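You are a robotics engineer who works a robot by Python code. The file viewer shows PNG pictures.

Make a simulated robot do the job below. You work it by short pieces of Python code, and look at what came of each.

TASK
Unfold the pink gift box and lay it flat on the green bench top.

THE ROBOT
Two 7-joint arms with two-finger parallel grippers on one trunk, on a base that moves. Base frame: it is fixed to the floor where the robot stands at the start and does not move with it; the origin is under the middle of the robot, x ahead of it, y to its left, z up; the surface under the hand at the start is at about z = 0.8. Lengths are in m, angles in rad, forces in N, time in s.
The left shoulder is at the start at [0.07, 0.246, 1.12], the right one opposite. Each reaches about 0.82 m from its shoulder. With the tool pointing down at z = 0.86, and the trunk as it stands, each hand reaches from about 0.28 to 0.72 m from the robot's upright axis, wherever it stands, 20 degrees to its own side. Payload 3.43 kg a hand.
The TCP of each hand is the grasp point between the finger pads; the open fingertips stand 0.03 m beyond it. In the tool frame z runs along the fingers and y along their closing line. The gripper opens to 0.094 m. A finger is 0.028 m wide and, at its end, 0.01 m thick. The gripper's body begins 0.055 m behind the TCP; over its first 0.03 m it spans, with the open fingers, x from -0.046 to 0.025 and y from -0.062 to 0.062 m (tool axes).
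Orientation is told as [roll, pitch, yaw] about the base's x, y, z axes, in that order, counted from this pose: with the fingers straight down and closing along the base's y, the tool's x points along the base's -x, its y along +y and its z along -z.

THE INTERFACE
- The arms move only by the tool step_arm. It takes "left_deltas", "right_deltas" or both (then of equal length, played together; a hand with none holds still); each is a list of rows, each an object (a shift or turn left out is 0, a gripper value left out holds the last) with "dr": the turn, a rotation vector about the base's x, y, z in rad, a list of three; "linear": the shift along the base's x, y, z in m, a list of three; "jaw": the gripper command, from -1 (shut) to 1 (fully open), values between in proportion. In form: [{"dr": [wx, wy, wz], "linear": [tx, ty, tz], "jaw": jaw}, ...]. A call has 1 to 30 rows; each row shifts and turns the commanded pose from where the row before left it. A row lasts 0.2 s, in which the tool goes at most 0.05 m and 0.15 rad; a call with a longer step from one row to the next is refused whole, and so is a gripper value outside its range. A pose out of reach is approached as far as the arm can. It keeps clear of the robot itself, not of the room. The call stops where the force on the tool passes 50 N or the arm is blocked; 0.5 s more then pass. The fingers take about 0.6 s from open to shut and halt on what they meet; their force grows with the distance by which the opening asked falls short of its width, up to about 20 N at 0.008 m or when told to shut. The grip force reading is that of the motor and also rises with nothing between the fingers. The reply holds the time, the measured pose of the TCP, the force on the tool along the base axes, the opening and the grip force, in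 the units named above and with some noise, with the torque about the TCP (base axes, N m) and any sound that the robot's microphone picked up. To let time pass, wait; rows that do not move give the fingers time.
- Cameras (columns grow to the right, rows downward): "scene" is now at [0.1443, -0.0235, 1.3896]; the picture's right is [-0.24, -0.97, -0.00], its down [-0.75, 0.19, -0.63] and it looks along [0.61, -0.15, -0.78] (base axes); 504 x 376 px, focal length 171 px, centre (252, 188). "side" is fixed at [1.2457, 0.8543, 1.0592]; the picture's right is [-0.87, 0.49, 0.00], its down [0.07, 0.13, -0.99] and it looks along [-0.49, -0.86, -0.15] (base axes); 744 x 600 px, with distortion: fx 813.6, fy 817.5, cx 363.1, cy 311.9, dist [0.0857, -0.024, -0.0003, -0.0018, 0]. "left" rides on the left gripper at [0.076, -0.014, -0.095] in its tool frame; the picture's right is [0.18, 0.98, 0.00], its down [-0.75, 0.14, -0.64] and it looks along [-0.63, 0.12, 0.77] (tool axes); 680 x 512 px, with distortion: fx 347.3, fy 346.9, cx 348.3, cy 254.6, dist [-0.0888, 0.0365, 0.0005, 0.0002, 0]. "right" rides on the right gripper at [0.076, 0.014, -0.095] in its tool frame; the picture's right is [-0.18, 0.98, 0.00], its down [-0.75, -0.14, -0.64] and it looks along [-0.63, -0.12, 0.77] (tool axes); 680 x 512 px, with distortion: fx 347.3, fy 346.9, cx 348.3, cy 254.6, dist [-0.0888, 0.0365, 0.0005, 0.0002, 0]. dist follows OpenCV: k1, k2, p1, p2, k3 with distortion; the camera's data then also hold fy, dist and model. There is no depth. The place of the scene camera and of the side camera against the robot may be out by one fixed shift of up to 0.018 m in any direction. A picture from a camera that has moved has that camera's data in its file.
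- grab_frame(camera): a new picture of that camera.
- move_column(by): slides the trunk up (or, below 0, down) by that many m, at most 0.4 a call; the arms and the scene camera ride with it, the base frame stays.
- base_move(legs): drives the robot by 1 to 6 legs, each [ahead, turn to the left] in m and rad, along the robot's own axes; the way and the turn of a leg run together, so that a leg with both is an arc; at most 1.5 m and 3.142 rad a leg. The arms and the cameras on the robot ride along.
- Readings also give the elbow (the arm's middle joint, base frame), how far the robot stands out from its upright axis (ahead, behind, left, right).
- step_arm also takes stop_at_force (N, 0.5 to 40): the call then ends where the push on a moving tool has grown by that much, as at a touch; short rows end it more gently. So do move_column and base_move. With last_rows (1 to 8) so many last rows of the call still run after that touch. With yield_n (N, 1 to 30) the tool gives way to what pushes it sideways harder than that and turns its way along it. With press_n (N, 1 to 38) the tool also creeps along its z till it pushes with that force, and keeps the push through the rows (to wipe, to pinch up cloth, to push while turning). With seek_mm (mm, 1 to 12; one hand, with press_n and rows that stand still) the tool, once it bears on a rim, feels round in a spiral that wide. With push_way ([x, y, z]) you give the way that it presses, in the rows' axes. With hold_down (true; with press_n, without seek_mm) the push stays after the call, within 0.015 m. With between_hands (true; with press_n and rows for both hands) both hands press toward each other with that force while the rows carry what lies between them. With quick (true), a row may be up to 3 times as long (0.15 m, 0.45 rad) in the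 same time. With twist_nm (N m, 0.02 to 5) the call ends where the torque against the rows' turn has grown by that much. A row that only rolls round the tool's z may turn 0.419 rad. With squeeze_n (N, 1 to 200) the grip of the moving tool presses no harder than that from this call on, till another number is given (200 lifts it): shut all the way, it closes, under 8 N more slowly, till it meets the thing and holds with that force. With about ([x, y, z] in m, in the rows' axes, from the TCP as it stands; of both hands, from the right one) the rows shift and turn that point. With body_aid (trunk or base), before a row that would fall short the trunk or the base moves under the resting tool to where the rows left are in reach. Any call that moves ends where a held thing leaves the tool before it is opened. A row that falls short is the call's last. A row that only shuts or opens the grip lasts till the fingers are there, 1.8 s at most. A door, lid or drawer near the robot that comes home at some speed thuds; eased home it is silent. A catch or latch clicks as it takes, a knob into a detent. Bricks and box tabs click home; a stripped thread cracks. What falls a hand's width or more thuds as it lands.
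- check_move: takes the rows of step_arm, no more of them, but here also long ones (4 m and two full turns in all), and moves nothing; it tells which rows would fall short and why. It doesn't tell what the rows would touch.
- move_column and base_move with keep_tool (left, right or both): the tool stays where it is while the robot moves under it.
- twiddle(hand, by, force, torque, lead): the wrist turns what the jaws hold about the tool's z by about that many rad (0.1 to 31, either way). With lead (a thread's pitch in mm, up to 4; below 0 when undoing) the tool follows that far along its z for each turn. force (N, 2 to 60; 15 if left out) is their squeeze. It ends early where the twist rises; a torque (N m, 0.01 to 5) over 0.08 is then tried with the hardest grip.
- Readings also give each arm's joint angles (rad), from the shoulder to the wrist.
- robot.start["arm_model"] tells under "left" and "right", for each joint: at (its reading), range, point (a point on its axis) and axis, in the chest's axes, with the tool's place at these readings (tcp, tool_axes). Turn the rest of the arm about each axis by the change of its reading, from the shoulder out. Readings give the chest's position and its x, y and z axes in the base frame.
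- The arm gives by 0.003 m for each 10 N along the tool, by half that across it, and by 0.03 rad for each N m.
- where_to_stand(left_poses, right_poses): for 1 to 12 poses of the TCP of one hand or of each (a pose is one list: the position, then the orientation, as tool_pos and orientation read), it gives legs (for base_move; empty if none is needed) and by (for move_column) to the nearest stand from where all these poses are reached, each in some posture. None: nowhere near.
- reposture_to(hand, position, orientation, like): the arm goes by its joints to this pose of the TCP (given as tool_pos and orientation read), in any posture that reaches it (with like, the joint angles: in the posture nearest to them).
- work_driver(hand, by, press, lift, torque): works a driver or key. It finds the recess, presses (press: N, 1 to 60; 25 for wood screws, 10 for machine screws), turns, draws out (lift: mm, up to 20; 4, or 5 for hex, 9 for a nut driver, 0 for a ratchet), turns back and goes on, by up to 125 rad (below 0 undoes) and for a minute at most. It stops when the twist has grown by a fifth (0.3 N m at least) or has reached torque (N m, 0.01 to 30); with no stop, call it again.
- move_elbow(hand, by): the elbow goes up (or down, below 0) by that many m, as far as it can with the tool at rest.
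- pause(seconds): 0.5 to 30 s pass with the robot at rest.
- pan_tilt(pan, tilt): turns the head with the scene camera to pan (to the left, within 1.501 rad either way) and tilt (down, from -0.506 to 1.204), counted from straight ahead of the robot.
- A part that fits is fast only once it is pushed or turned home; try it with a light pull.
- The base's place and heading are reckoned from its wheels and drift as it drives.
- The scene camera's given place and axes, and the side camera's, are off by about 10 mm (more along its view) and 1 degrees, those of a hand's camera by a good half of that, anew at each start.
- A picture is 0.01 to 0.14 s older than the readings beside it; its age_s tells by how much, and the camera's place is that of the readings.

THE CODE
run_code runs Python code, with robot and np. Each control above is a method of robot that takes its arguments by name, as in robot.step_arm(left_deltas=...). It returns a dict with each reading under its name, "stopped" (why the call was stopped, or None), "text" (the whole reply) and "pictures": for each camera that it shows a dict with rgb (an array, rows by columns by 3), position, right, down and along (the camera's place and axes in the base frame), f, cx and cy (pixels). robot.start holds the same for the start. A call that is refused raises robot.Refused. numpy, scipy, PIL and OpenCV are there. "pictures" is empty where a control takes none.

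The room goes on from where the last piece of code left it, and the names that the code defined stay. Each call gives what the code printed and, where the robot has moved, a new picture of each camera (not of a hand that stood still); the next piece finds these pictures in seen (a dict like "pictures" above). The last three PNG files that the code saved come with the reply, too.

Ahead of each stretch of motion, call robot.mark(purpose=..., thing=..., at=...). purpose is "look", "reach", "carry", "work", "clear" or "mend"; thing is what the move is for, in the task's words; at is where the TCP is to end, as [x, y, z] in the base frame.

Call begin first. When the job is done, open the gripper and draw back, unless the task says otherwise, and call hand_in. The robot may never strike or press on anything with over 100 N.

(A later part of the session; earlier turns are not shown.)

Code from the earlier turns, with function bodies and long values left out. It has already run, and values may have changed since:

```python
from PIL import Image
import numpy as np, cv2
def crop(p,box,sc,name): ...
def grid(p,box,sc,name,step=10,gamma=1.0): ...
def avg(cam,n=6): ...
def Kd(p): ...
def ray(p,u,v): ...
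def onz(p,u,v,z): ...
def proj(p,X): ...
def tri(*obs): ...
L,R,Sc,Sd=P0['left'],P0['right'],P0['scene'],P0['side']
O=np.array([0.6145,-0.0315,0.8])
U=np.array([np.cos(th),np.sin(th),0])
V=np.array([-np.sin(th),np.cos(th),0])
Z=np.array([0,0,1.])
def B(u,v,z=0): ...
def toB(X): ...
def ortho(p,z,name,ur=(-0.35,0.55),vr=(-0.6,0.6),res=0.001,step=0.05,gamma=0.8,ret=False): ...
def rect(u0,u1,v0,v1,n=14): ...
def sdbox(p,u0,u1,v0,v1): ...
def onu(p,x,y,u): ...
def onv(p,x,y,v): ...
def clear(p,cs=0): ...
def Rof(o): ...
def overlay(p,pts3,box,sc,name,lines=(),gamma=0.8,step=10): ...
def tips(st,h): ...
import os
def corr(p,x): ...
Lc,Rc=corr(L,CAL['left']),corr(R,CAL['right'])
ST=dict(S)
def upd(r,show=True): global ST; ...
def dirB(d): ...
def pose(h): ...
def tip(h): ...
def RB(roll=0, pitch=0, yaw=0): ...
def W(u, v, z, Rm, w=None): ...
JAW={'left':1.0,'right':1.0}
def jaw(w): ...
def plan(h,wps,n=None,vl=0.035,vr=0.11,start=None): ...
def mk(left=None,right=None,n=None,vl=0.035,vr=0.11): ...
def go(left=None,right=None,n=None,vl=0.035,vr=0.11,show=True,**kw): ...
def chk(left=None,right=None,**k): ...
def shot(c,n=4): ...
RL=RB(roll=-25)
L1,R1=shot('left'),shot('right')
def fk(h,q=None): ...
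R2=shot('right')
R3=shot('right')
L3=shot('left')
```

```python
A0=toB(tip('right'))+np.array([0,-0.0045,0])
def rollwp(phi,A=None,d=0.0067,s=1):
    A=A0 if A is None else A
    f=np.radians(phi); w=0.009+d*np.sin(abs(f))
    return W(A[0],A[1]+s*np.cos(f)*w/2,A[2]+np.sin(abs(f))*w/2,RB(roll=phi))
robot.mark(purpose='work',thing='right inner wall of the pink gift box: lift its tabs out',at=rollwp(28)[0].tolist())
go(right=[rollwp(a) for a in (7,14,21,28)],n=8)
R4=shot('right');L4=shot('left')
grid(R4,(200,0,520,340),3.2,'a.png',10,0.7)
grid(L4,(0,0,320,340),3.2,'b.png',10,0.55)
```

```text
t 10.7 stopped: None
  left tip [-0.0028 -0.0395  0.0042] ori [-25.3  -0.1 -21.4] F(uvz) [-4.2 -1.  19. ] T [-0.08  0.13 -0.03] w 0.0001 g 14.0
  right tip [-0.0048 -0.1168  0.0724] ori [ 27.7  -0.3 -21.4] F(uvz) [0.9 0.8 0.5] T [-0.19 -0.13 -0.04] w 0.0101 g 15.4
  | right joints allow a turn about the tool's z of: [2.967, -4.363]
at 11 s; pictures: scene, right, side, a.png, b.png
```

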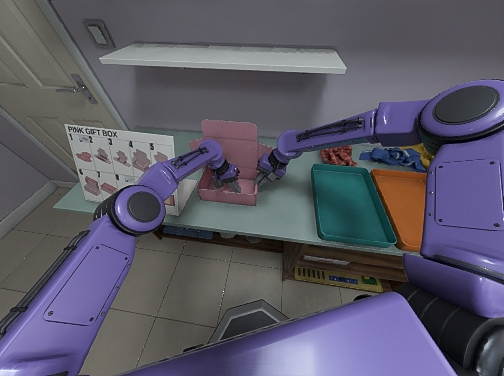

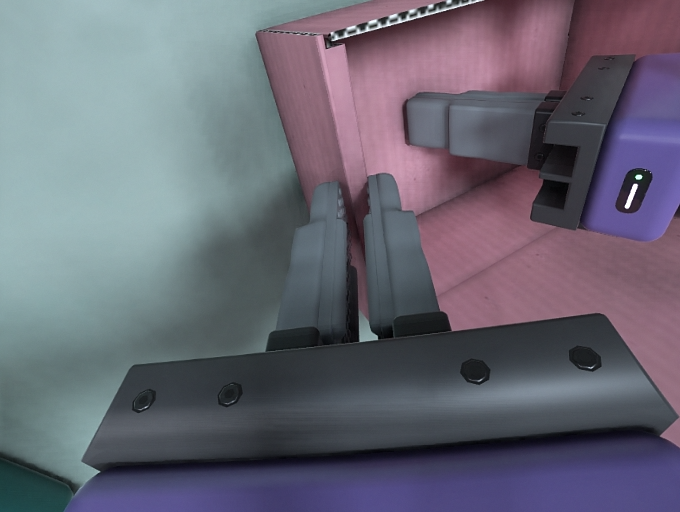

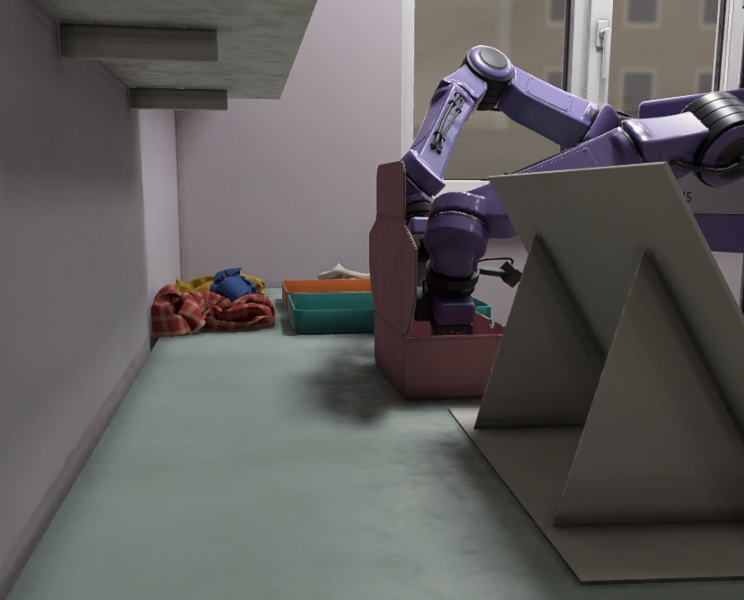

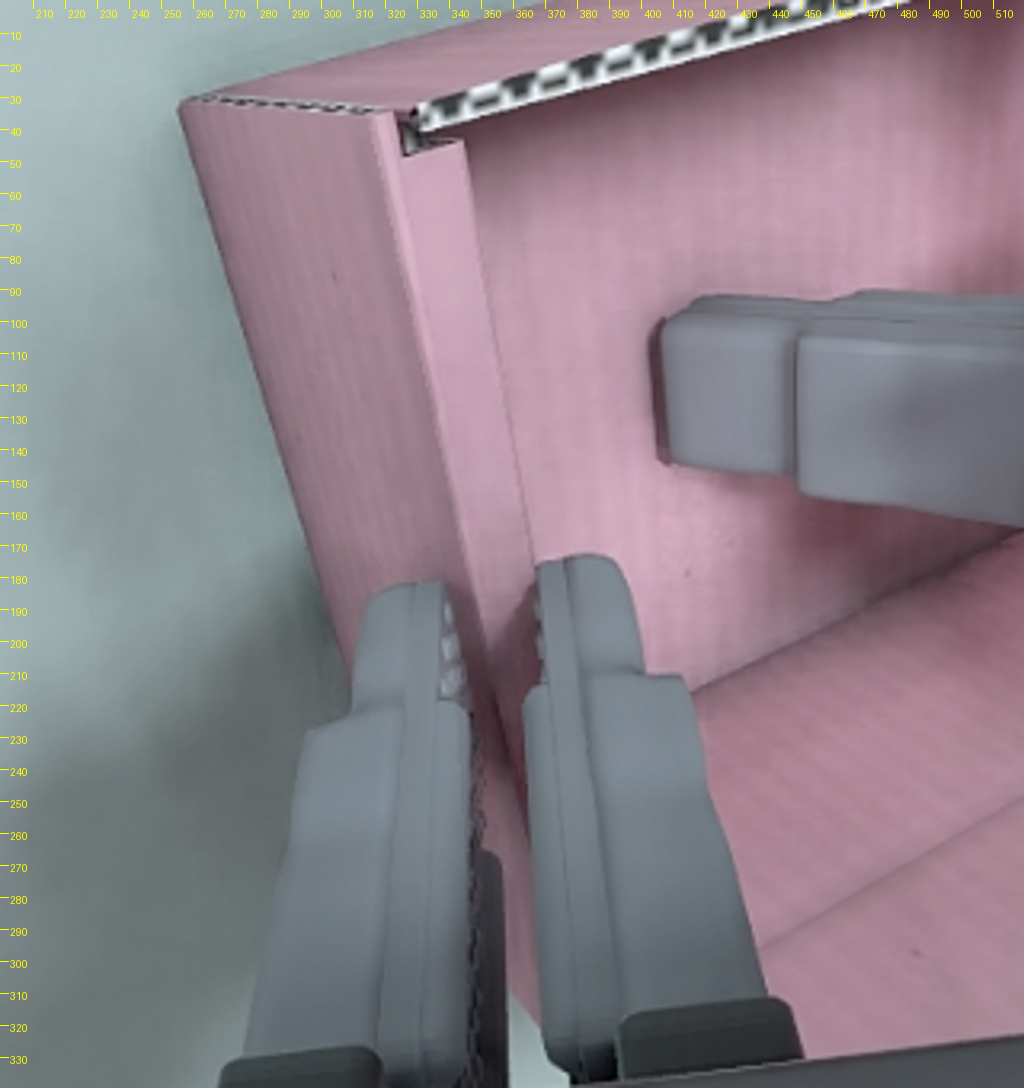

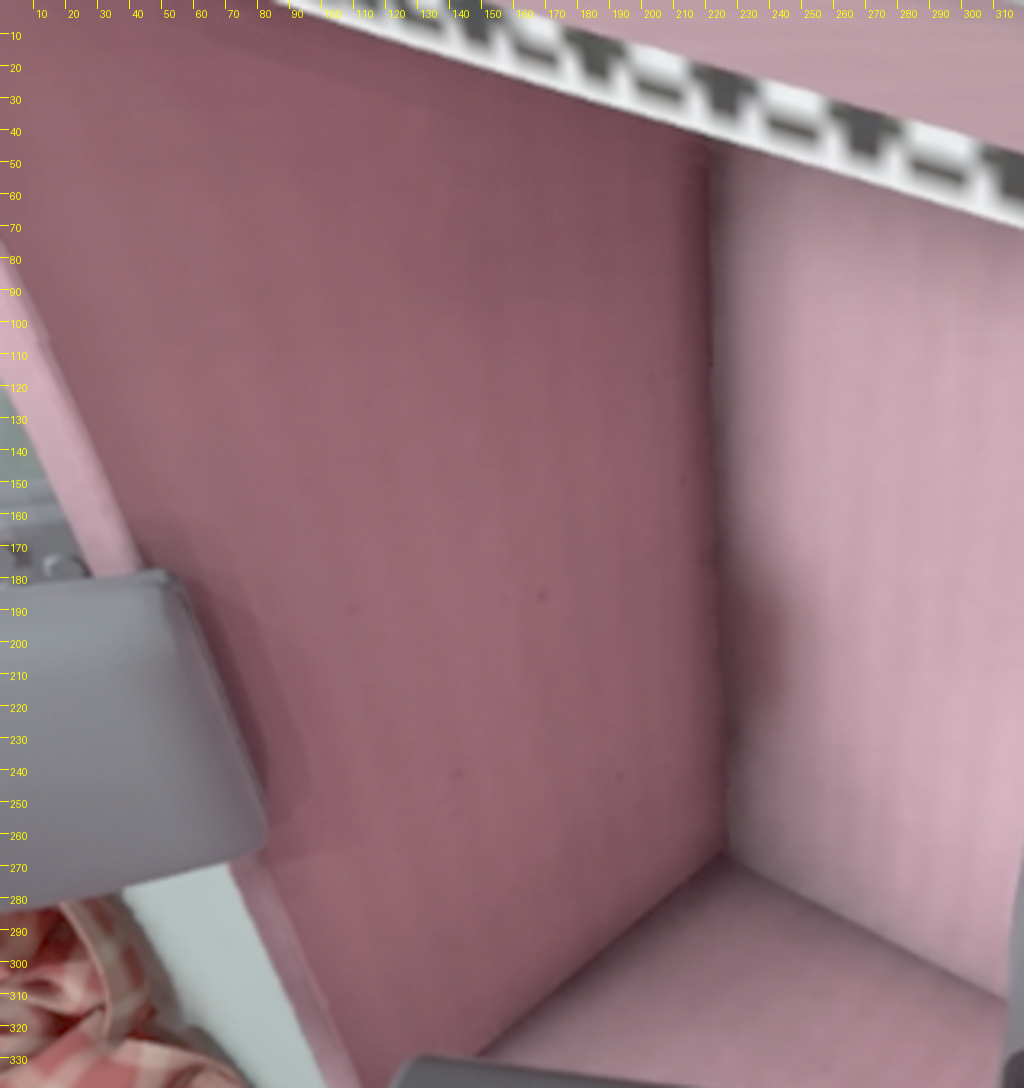

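```python
def sbs(ps,box,sc,name,gamma=0.6,step=10):
    ims=[]
    for p in ps: grid(p,box,sc,'tmp.png',step,gamma); ims.append(Image.open('tmp.png').copy())
    os.remove('tmp.png')
    c=Image.new('RGB',(sum(i.width for i in ims),ims[0].height));x=0
    for i in ims: c.paste(i,(x,0));x+=i.width
    c.save(name)
sbs([L3,L4],(0,40,130,340),4,'a.png')
sbs([L3,L4],(190,30,260,300),5,'b.png')
grid(R4,(300,15,370,70),14,'c.png',5,0.7)
print([toB(onu(R4,x,y,-0.066)+O-Z*0.8) if 0 else onu(R4,x,y,-0.0665) for x,y in [(325,48),(344.5,43)]],[onu(R3,x,y,-0.0665) for x,y in [(316,49.5),(337,46)]])
```

```text
[array([-0.0665, -0.117 ,  0.0714]), array([-0.0665, -0.1105,  0.0725])] [array([-0.0665, -0.1195,  0.0796]), array([-0.0665, -0.1133,  0.0811])]
at 11 s; pictures: a.png, b.png, c.png
```

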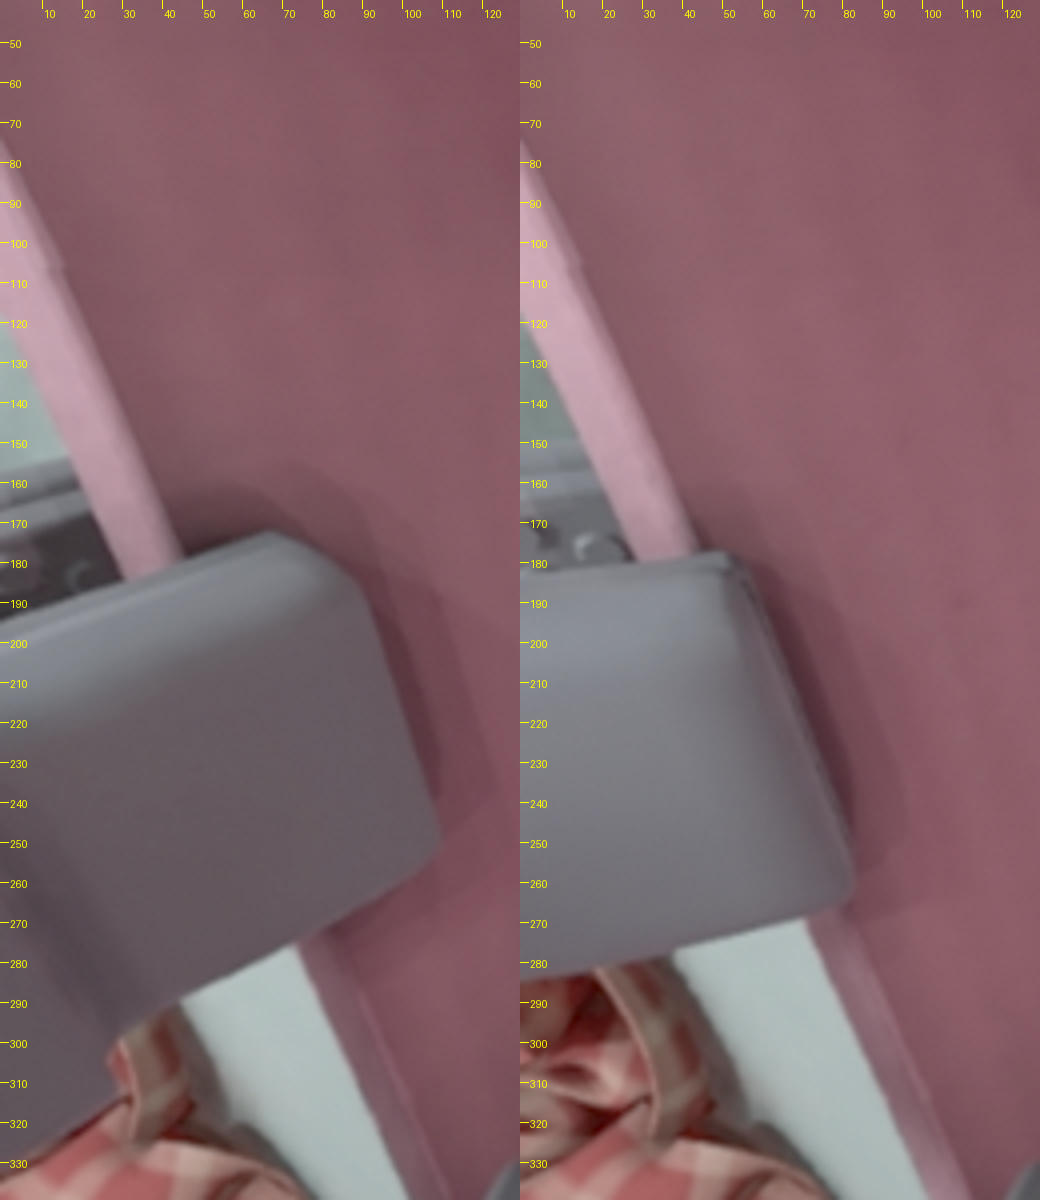

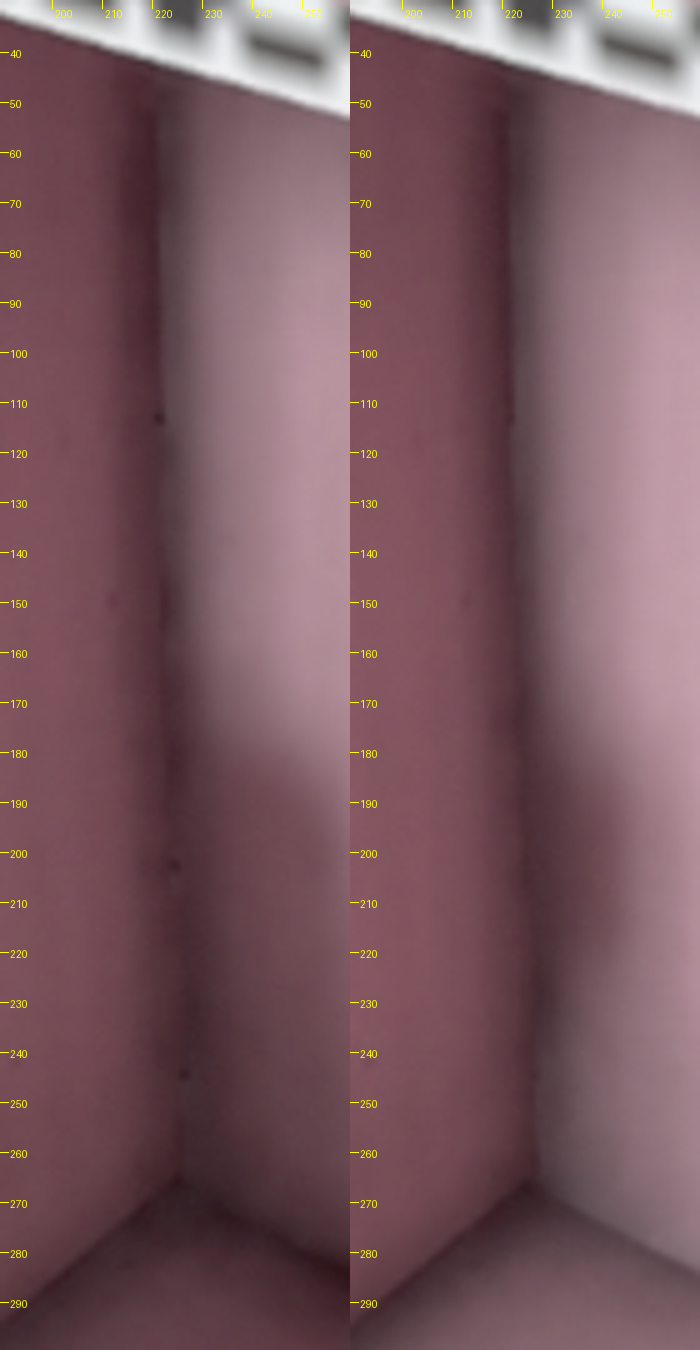

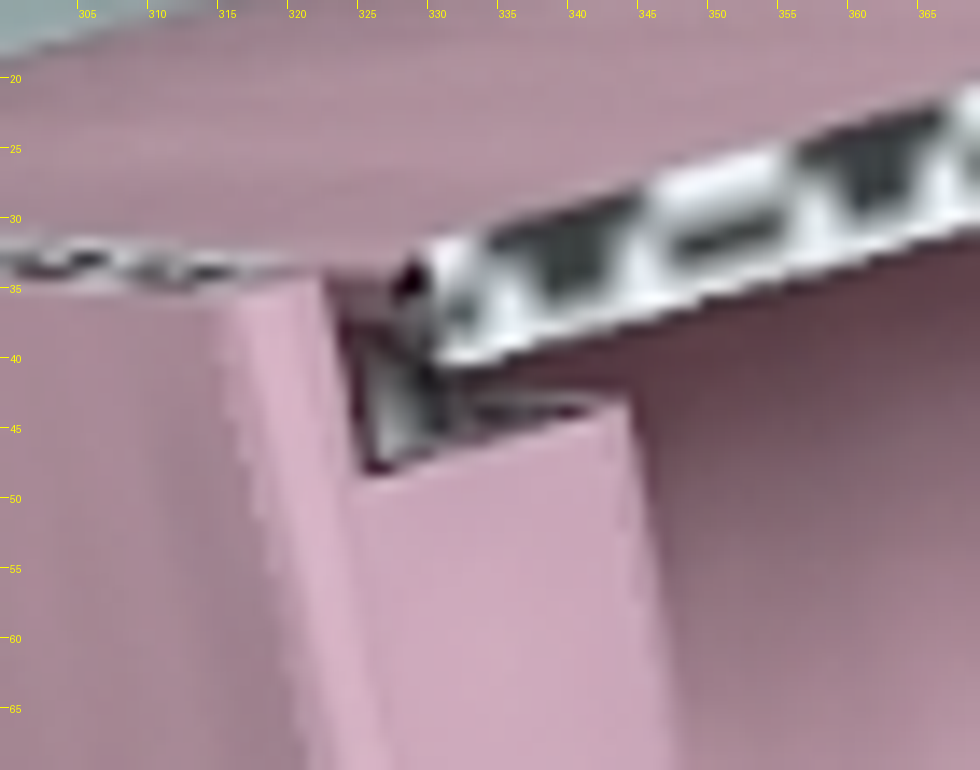

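```python
robot.mark(purpose='mend',thing='deeper grip on the right side wall',at=W(-0.005,-0.1177,0.066,RB())[0].tolist())
r=robot.step_arm(right_deltas=[{'jaw':jaw(0.02)}]); JAW['right']=jaw(0.02); upd(r,False)
go(right=[W(-0.005,-0.1177,0.0655,RB(),0.02)],n=5,show=False)
r=upd(robot.step_arm(right_deltas=[{'jaw':-1}],squeeze_n=200)); JAW['right']=-1
L5=shot('left');R5=shot('right')
robot.mark(purpose='work',thing='right side wall of the pink gift box: draw it outward',at=W(-0.005,-0.128,0.0665,RB(roll=8))[0].tolist())
rows=[{'linear':(-V*0.0015+Z*0.0008).tolist(),'dr':(U*0.0).tolist()}]*8
r=upd(robot.step_arm(right_deltas=rows,stop_at_force=13))
L6=shot('left');R6=shot('right')
sbs([L5,L6],(0,20,270,340),3,'a.png')
sbs([R5,R6],(280,0,420,240),5,'b.png')
```

```text
t 14.5 stopped: None
  left tip [-0.0026 -0.0395  0.0041] ori [-25.3  -0.4 -21.5] F(uvz) [-2.8 -0.7 20.3] T [-0.08  0.11  0.03] w 0.0001 g 13.7
  right tip [-0.0038 -0.1174  0.065 ] ori [ -0.3  -0.5 -21.3] F(uvz) [-0.  -1.5  0.9] T [-0.02 -0.17  0.04] w 0.0087 g 20.0
  | right joints allow a turn about the tool's z of: [2.269, -4.887]
t 16.2 stopped: stopped in row 6 (right hand): the force on the tool changed by as much as was asked; the commanded pose now lies on the row's line, as far along as the tool got
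  left tip [-0.0019 -0.0418  0.0051] ori [-25.5  -0.3 -21.3] F(uvz) [-0.4 -2.7 20.1] T [-0.16 -0.01  0.03] w 0.0001 g 13.4
  right tip [-0.0032 -0.1197  0.0649] ori [  0.5  -0.2 -21.3] F(uvz) [1.4 2.8 0.5] T [0.04 0.32 0.06] w 0.0087 g 20.1
  | right joints allow a turn about the tool's z of: [2.269, -4.887]
  | stopped in row 6 (right hand): the force on the tool changed by as much as was asked; the commanded pose now lies on the row's line, as far along as the tool got
at 16 s; pictures: scene, right, side, a.png, b.png
```

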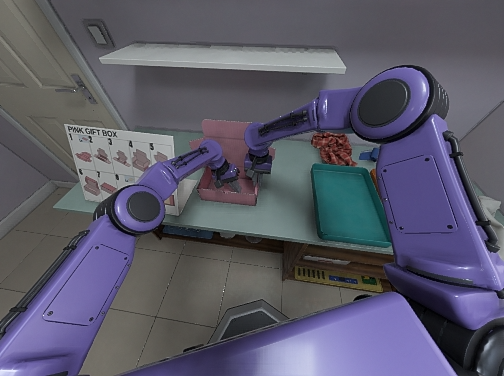

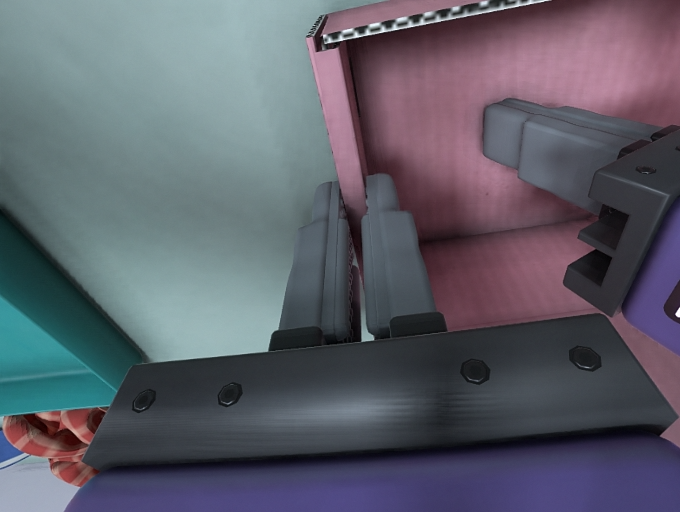

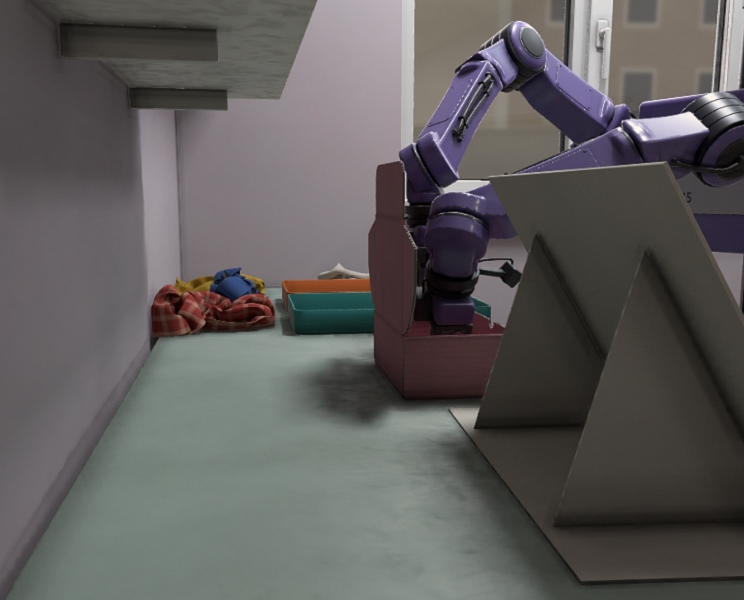

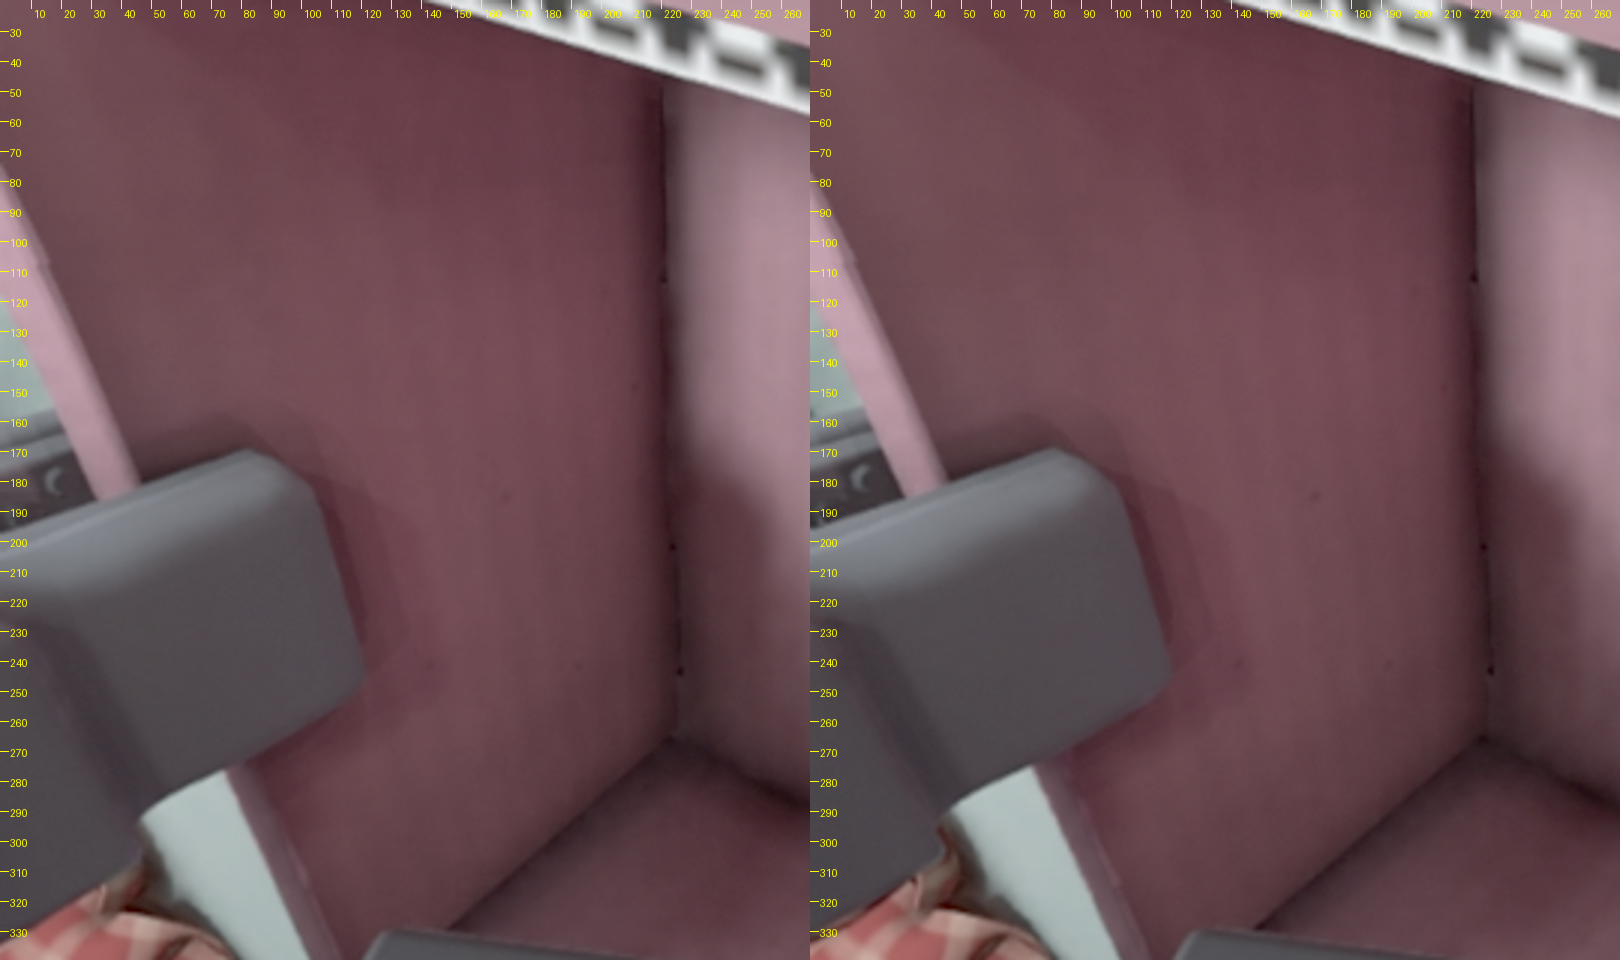

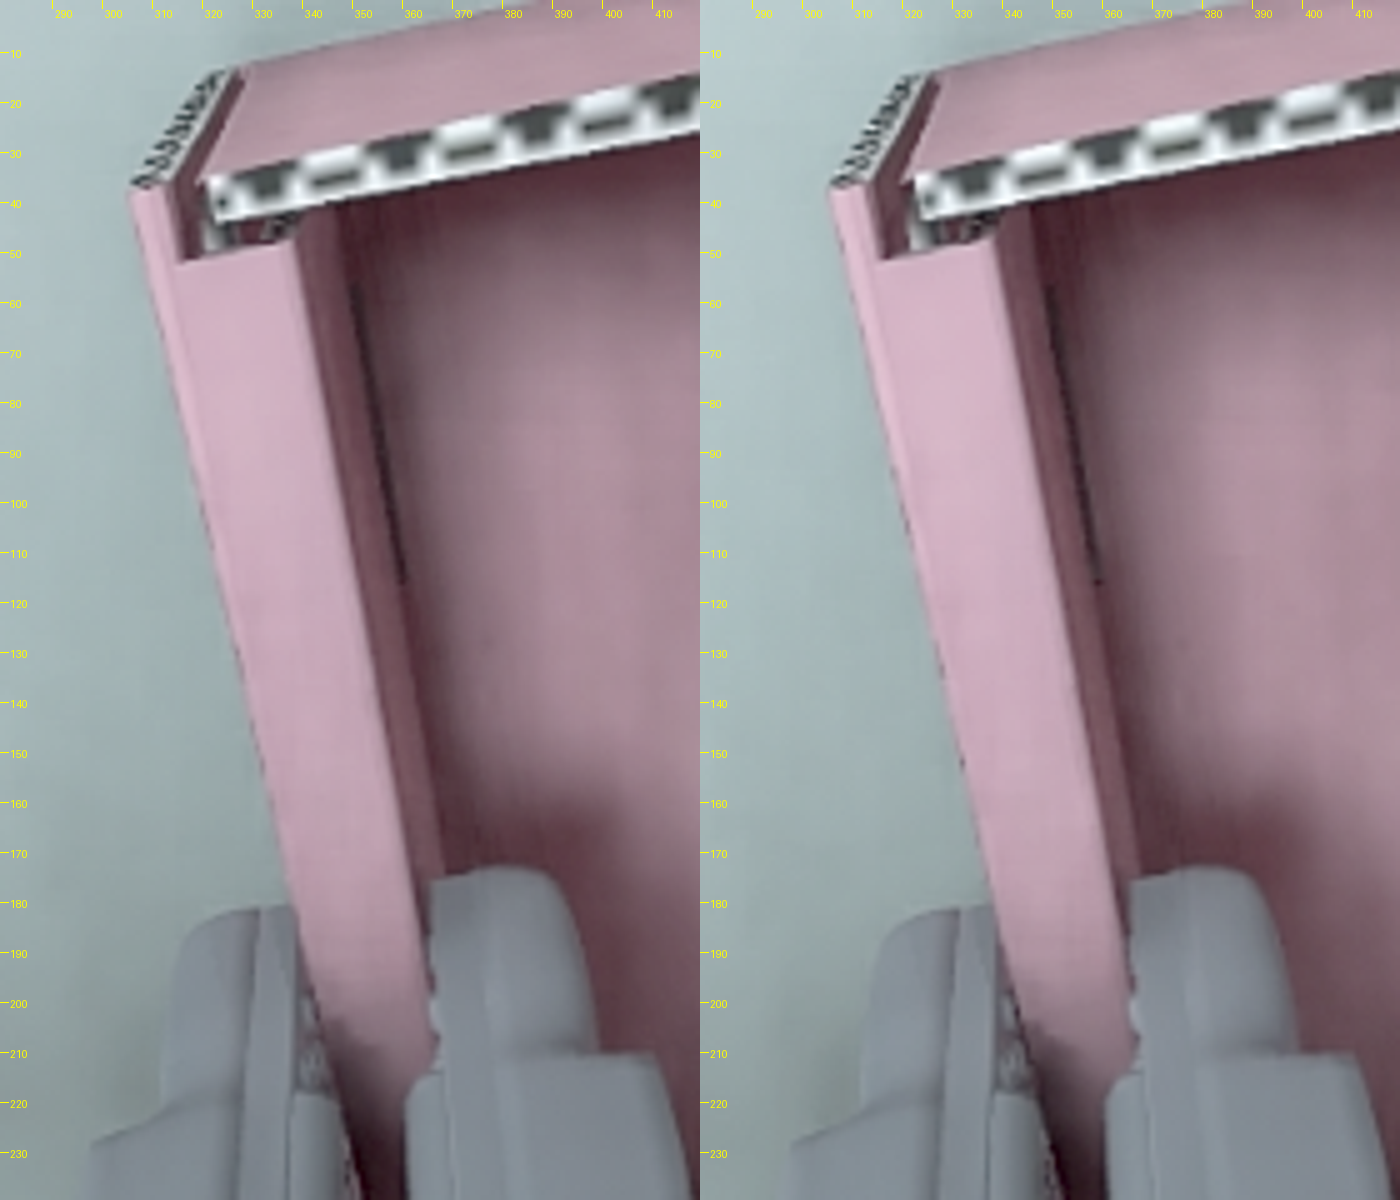

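```python
robot.mark(purpose='work',thing='right inner wall of the pink gift box: lift its tabs out',at=W(-0.003,-0.123,0.069,RB(roll=12))[0].tolist())
r=upd(robot.step_arm(left_deltas=[{}]*4,press_n=35,hold_down=True,push_way=[0,0,-1]))
def speck(p,x,y,r=5):
    g=np.asarray(p['rgb']).astype(float).sum(2); g=cv2.GaussianBlur(g,(0,0),1.0)-cv2.GaussianBlur(g,(0,0),3.5)
    w=g[y-r:y+r+1,x-r:x+r+1]; j,i=np.unravel_index(w.argmin(),w.shape); X,Y=x-r+i,y-r+j
    w=np.clip(-g[Y-2:Y+3,X-2:X+3],0,None); 
    return np.array([X+(w.sum(0)*np.arange(-2,3)).sum()/w.sum(),Y+(w.sum(1)*np.arange(-2,3)).sum()/w.sum()]).round(1)
def track(p): return [speck(p,*a).tolist() for a in [(168,185),(142,241),(192,241),(224,202),(221,113)]]
print(track(L3),track(L4),track(L5),track(L6),sep='\n')
Ls=[shot('left',6)];Rs=[shot('right')];print(track(Ls[-1]))
for i in range(3):
    Rm=pose('right')[1]
    r=upd(robot.step_arm(right_deltas=[{'linear':(-V*0.0009+Z*0.0012).tolist(),'dr':(U*0.03).tolist()}]*2,about=(0.024*Rm[:,2]).tolist()))
    Ls.append(shot('left',6));Rs.append(shot('right'));print(track(Ls[-1]))
    if np.linalg.norm(r['right_ft_force'])>26 or r['stopped']: break
sbs([Ls[0],Ls[-1]],(0,20,270,340),3,'a.png')
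sbs([Rs[0],Rs[-1]],(270,0,420,240),5,'b.png')
```

```text
t 17.2 stopped: None
  left tip [-0.0033 -0.0416  0.0032] ori [-25.9  -0.5 -21.4] F(uvz) [-2.8 -4.2 34.2] T [-0.37  0.17 -0.05] w 0.0001 g 13.9
  right tip [-0.0033 -0.1198  0.0649] ori [  0.2  -0.2 -21.4] F(uvz) [ 3.2  3.1 -0.1] T [0.09 0.21 0.04] w 0.0087 g 20.0
  | left joints allow a turn about the tool's z of: [3.491, -2.793]
[[168.2, 185.8], [142.7, 241.3], [192.7, 241.8], [223.8, 202.2], [221.0, 113.0]]
[[168.8, 185.8], [142.9, 241.3], [193.2, 242.0], [225.2, 202.1], [220.9, 109.0]]
[[167.9, 185.6], [143.0, 241.3], [192.2, 241.5], [223.8, 201.9], [220.7, 112.0]]
[[167.8, 185.1], [142.4, 241.0], [192.2, 241.1], [224.0, 202.0], [220.8, 112.0]]
[[167.0, 185.1], [142.0, 240.9], [191.8, 241.2], [223.9, 201.7], [220.8, 112.1]]
t 18.0 stopped: None
  left tip [-0.0033 -0.0416  0.0032] ori [-25.9  -0.4 -21.3] F(uvz) [-3.5 -4.7 35.3] T [-0.37  0.22 -0.04] w 0.0001 g 13.4
  right tip [-0.0042 -0.1198  0.0664] ori [  3.3  -0.5 -21.3] F(uvz) [ 3.   7.  -1.7] T [-0.1  -0.15 -0.03] w 0.0093 g 20.0
  | right joints allow a turn about the tool's z of: [2.443, -4.712]
[[167.8, 185.6], [141.8, 241.1], [192.6, 241.4], [224.1, 202.1], [222.0, 113.1]]
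t 18.8 stopped: None
  left tip [-0.0034 -0.0416  0.0032] ori [-26.1  -0.2 -21.4] F(uvz) [-6.3 -5.2 36.8] T [-0.36  0.27 -0.01] w 0.0001 g 13.7
  right tip [-0.0031 -0.1192  0.0661] ori [  6.5  -0.6 -21.3] F(uvz) [ 3.5 10.8 -9.5] T [ 0.   -0.12  0.  ] w 0.0095 g 19.7
  | right joints allow a turn about the tool's z of: [2.443, -4.712]
[[167.7, 185.2], [141.2, 241.0], [192.3, 241.6], [224.0, 202.2], [222.3, 114.1]]
t 19.5 stopped: None
  left tip [-0.0033 -0.0415  0.0032] ori [-26.1  -0.2 -21.2] F(uvz) [-6.4 -5.1 36.2] T [-0.37  0.24 -0.03] w 0.0001 g 13.5
  right tip [-0.0048 -0.1177  0.0668] ori [ 10.   -0.5 -21.3] F(uvz) [  2.7  15.3 -14. ] T [ 0.08 -0.21  0.01] w 0.0099 g 20.2
  | right joints allow a turn about the tool's z of: [2.618, -4.712]
[[167.7, 185.1], [140.9, 241.0], [192.4, 241.3], [223.9, 202.3], [221.2, 113.0]]
at 19 s; pictures: scene, right, side, a.png, b.png
```

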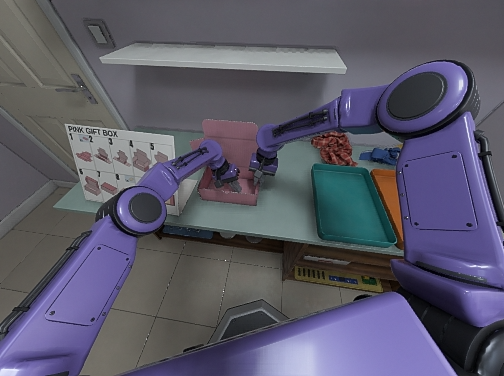

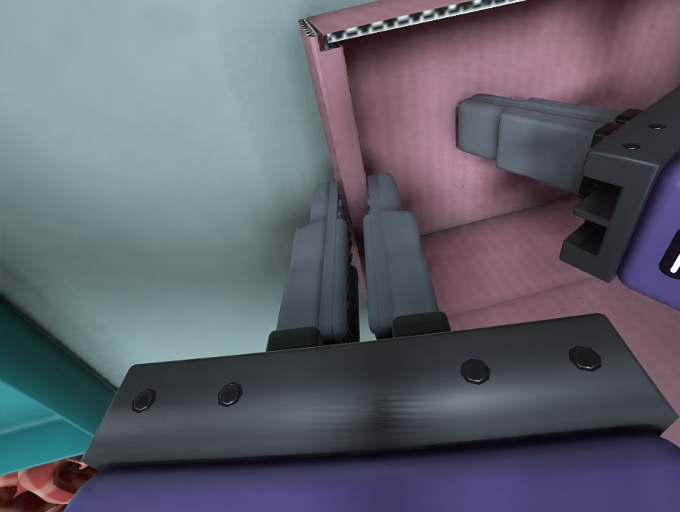

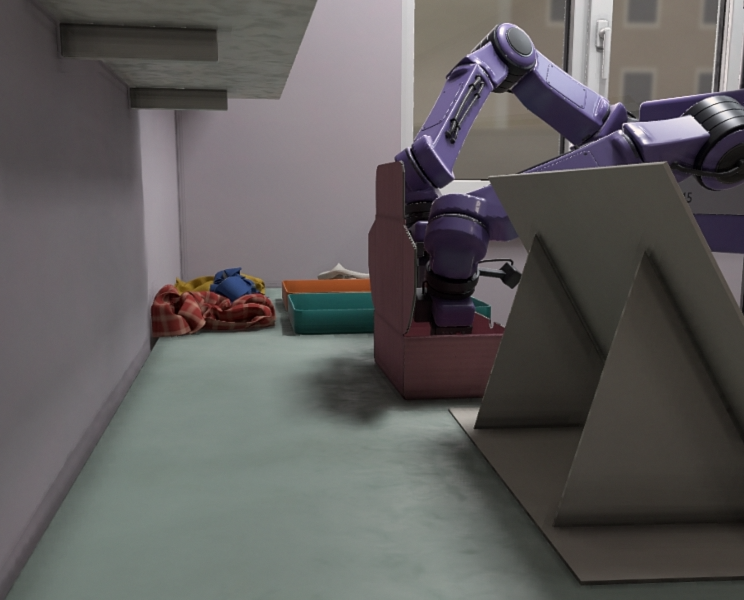

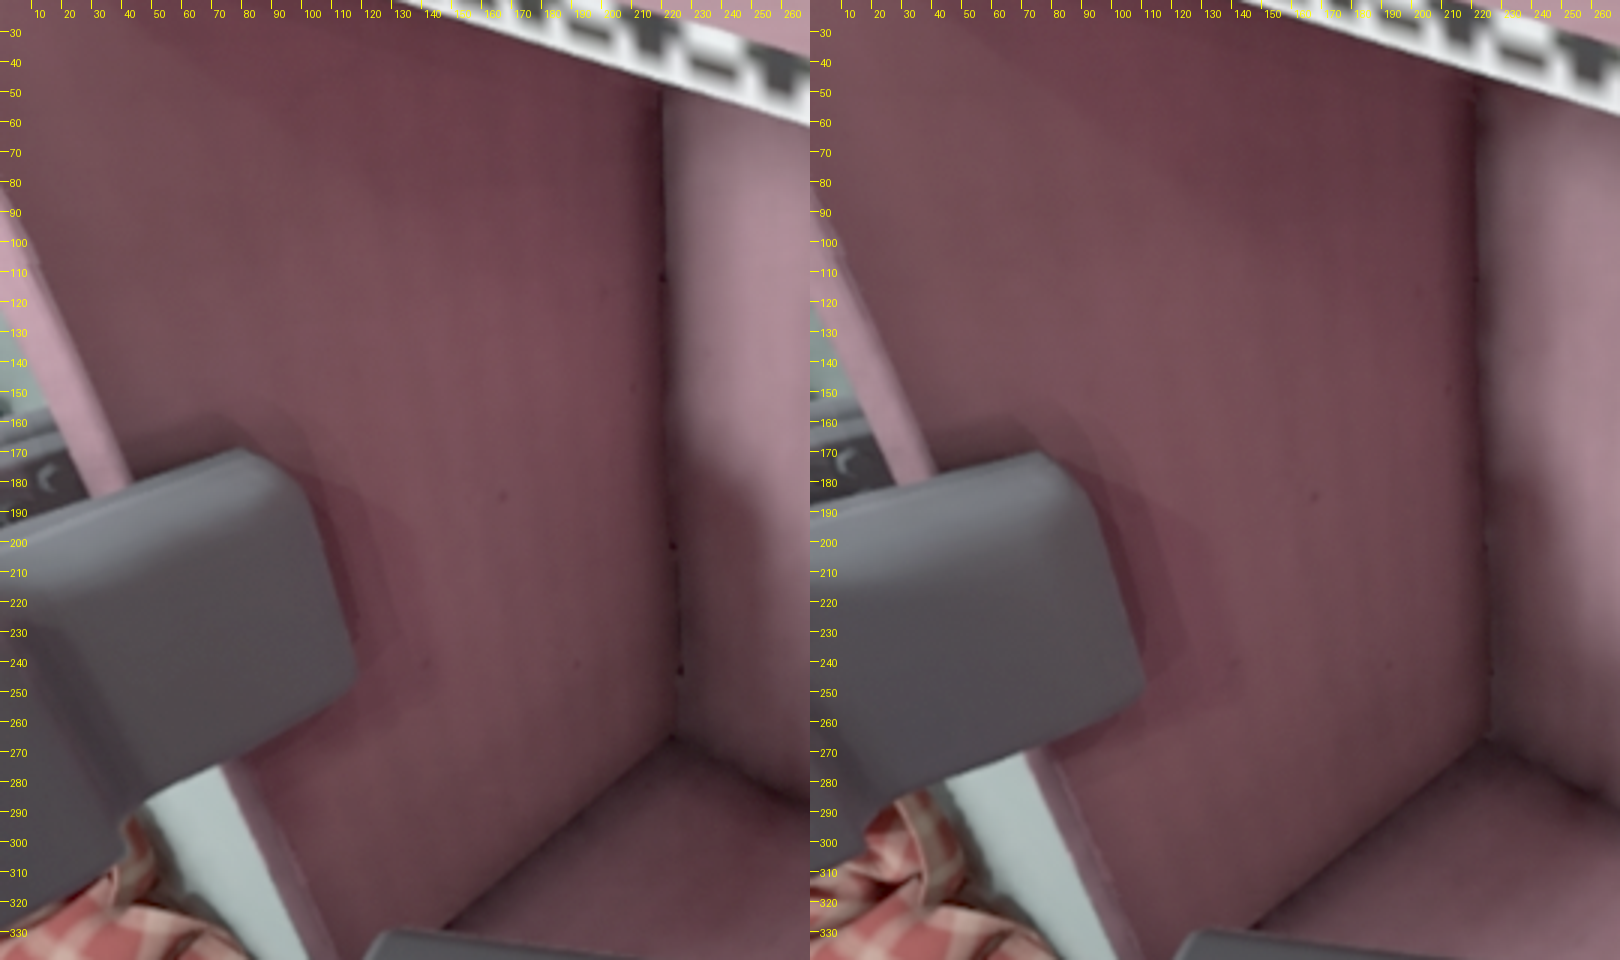

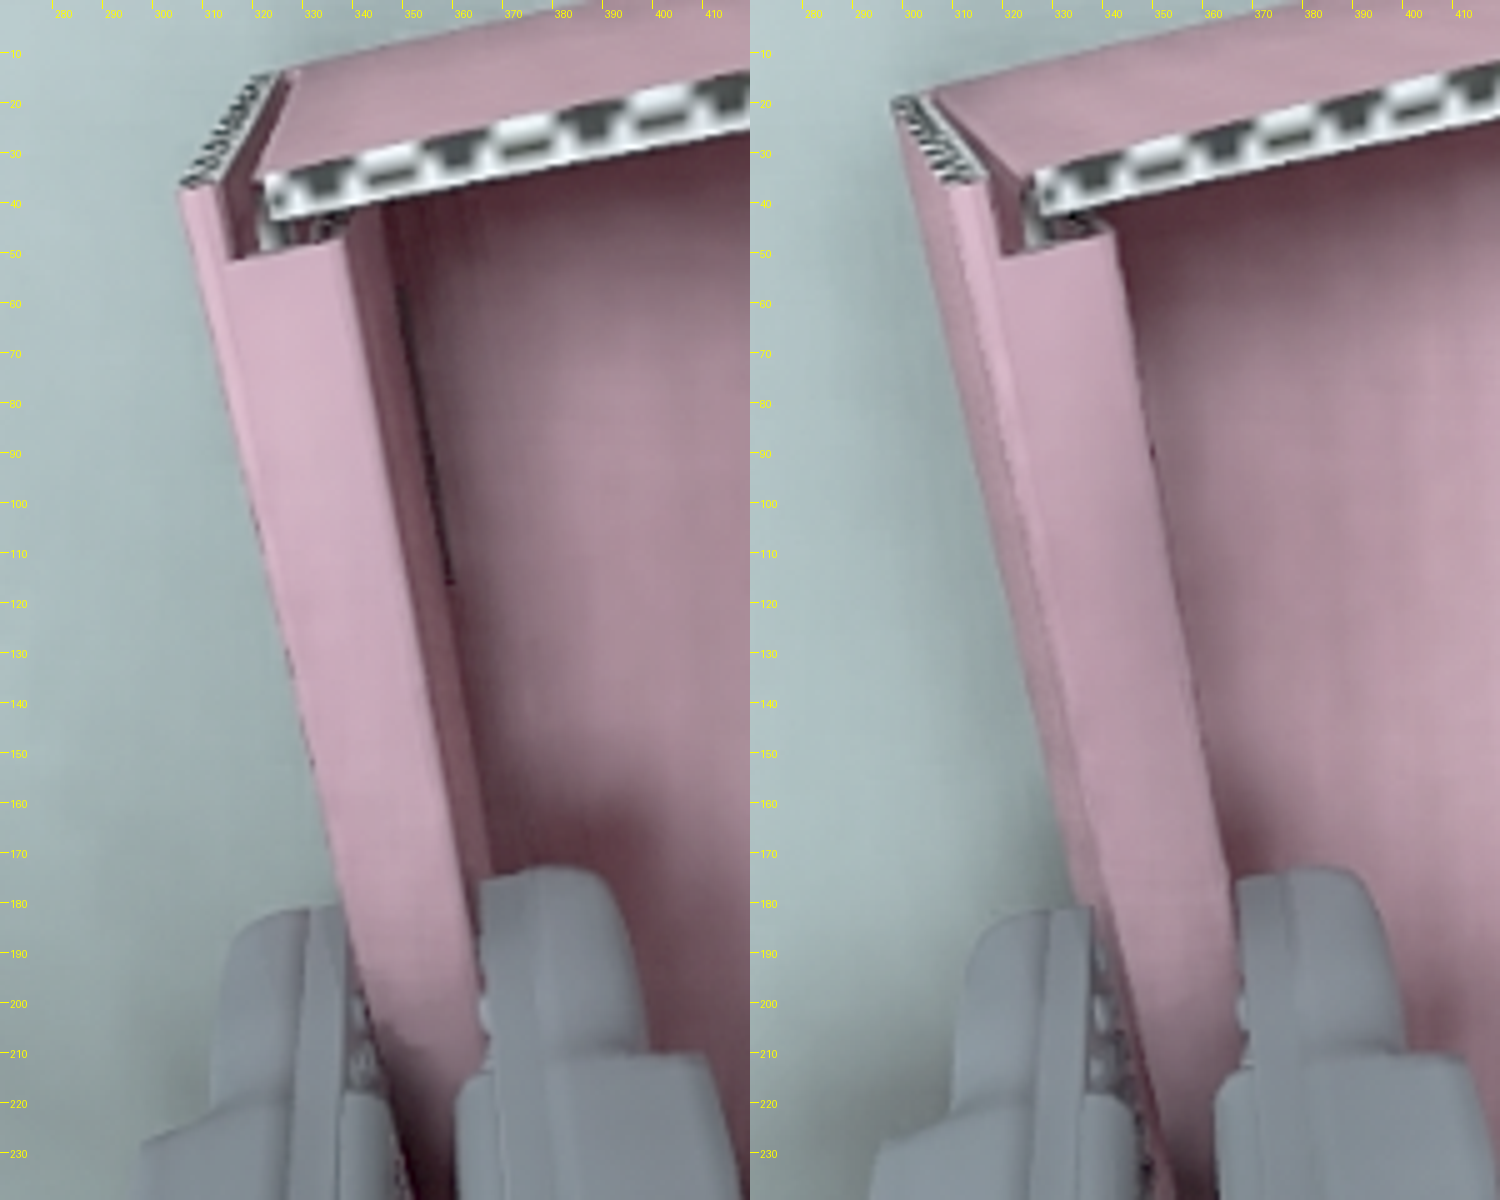

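```python
Rz=shot('right',12)
sbs([Rs[0],Rs[1],Rz],(303,28,348,62),13,'a.png',0.55,5)
Sc2=shot('scene',16)
grid(Sc2,(70,140,135,175),22,'b.png',5,0.8)
grid(L,(540,160,680,480),3.5,'c.png',20,0.8)
for a in [(168,185),(142,241),(192,241),(30,150),(224,202)]:
    X=onv(Ls[0],*a,-0.1145); Xw=B(*X); print(X,proj(Ls[0],Xw+V*0.001)-a,proj(Ls[0],Xw+Z*0.001)-a)
```

```text
[ 0.0034 -0.1145  0.0343] [[1.7223 0.8383]] [[-1.9791  0.9175]]
[ 0.0226 -0.1145  0.0513] [[1.6608 0.969 ]] [[-2.0901  1.2065]]
[ 0.039  -0.1145  0.0259] [[1.4862 0.8086]] [[-1.5512  1.0051]]
[-0.026  -0.1145  0.0763] [[2.2661 1.1967]] [[-4.1729  1.0845]]
[ 0.0278 -0.1145  0.0021] [[1.4677 0.6928]] [[-1.3496  0.7855]]
at 19 s; pictures: a.png, b.png, c.png
```

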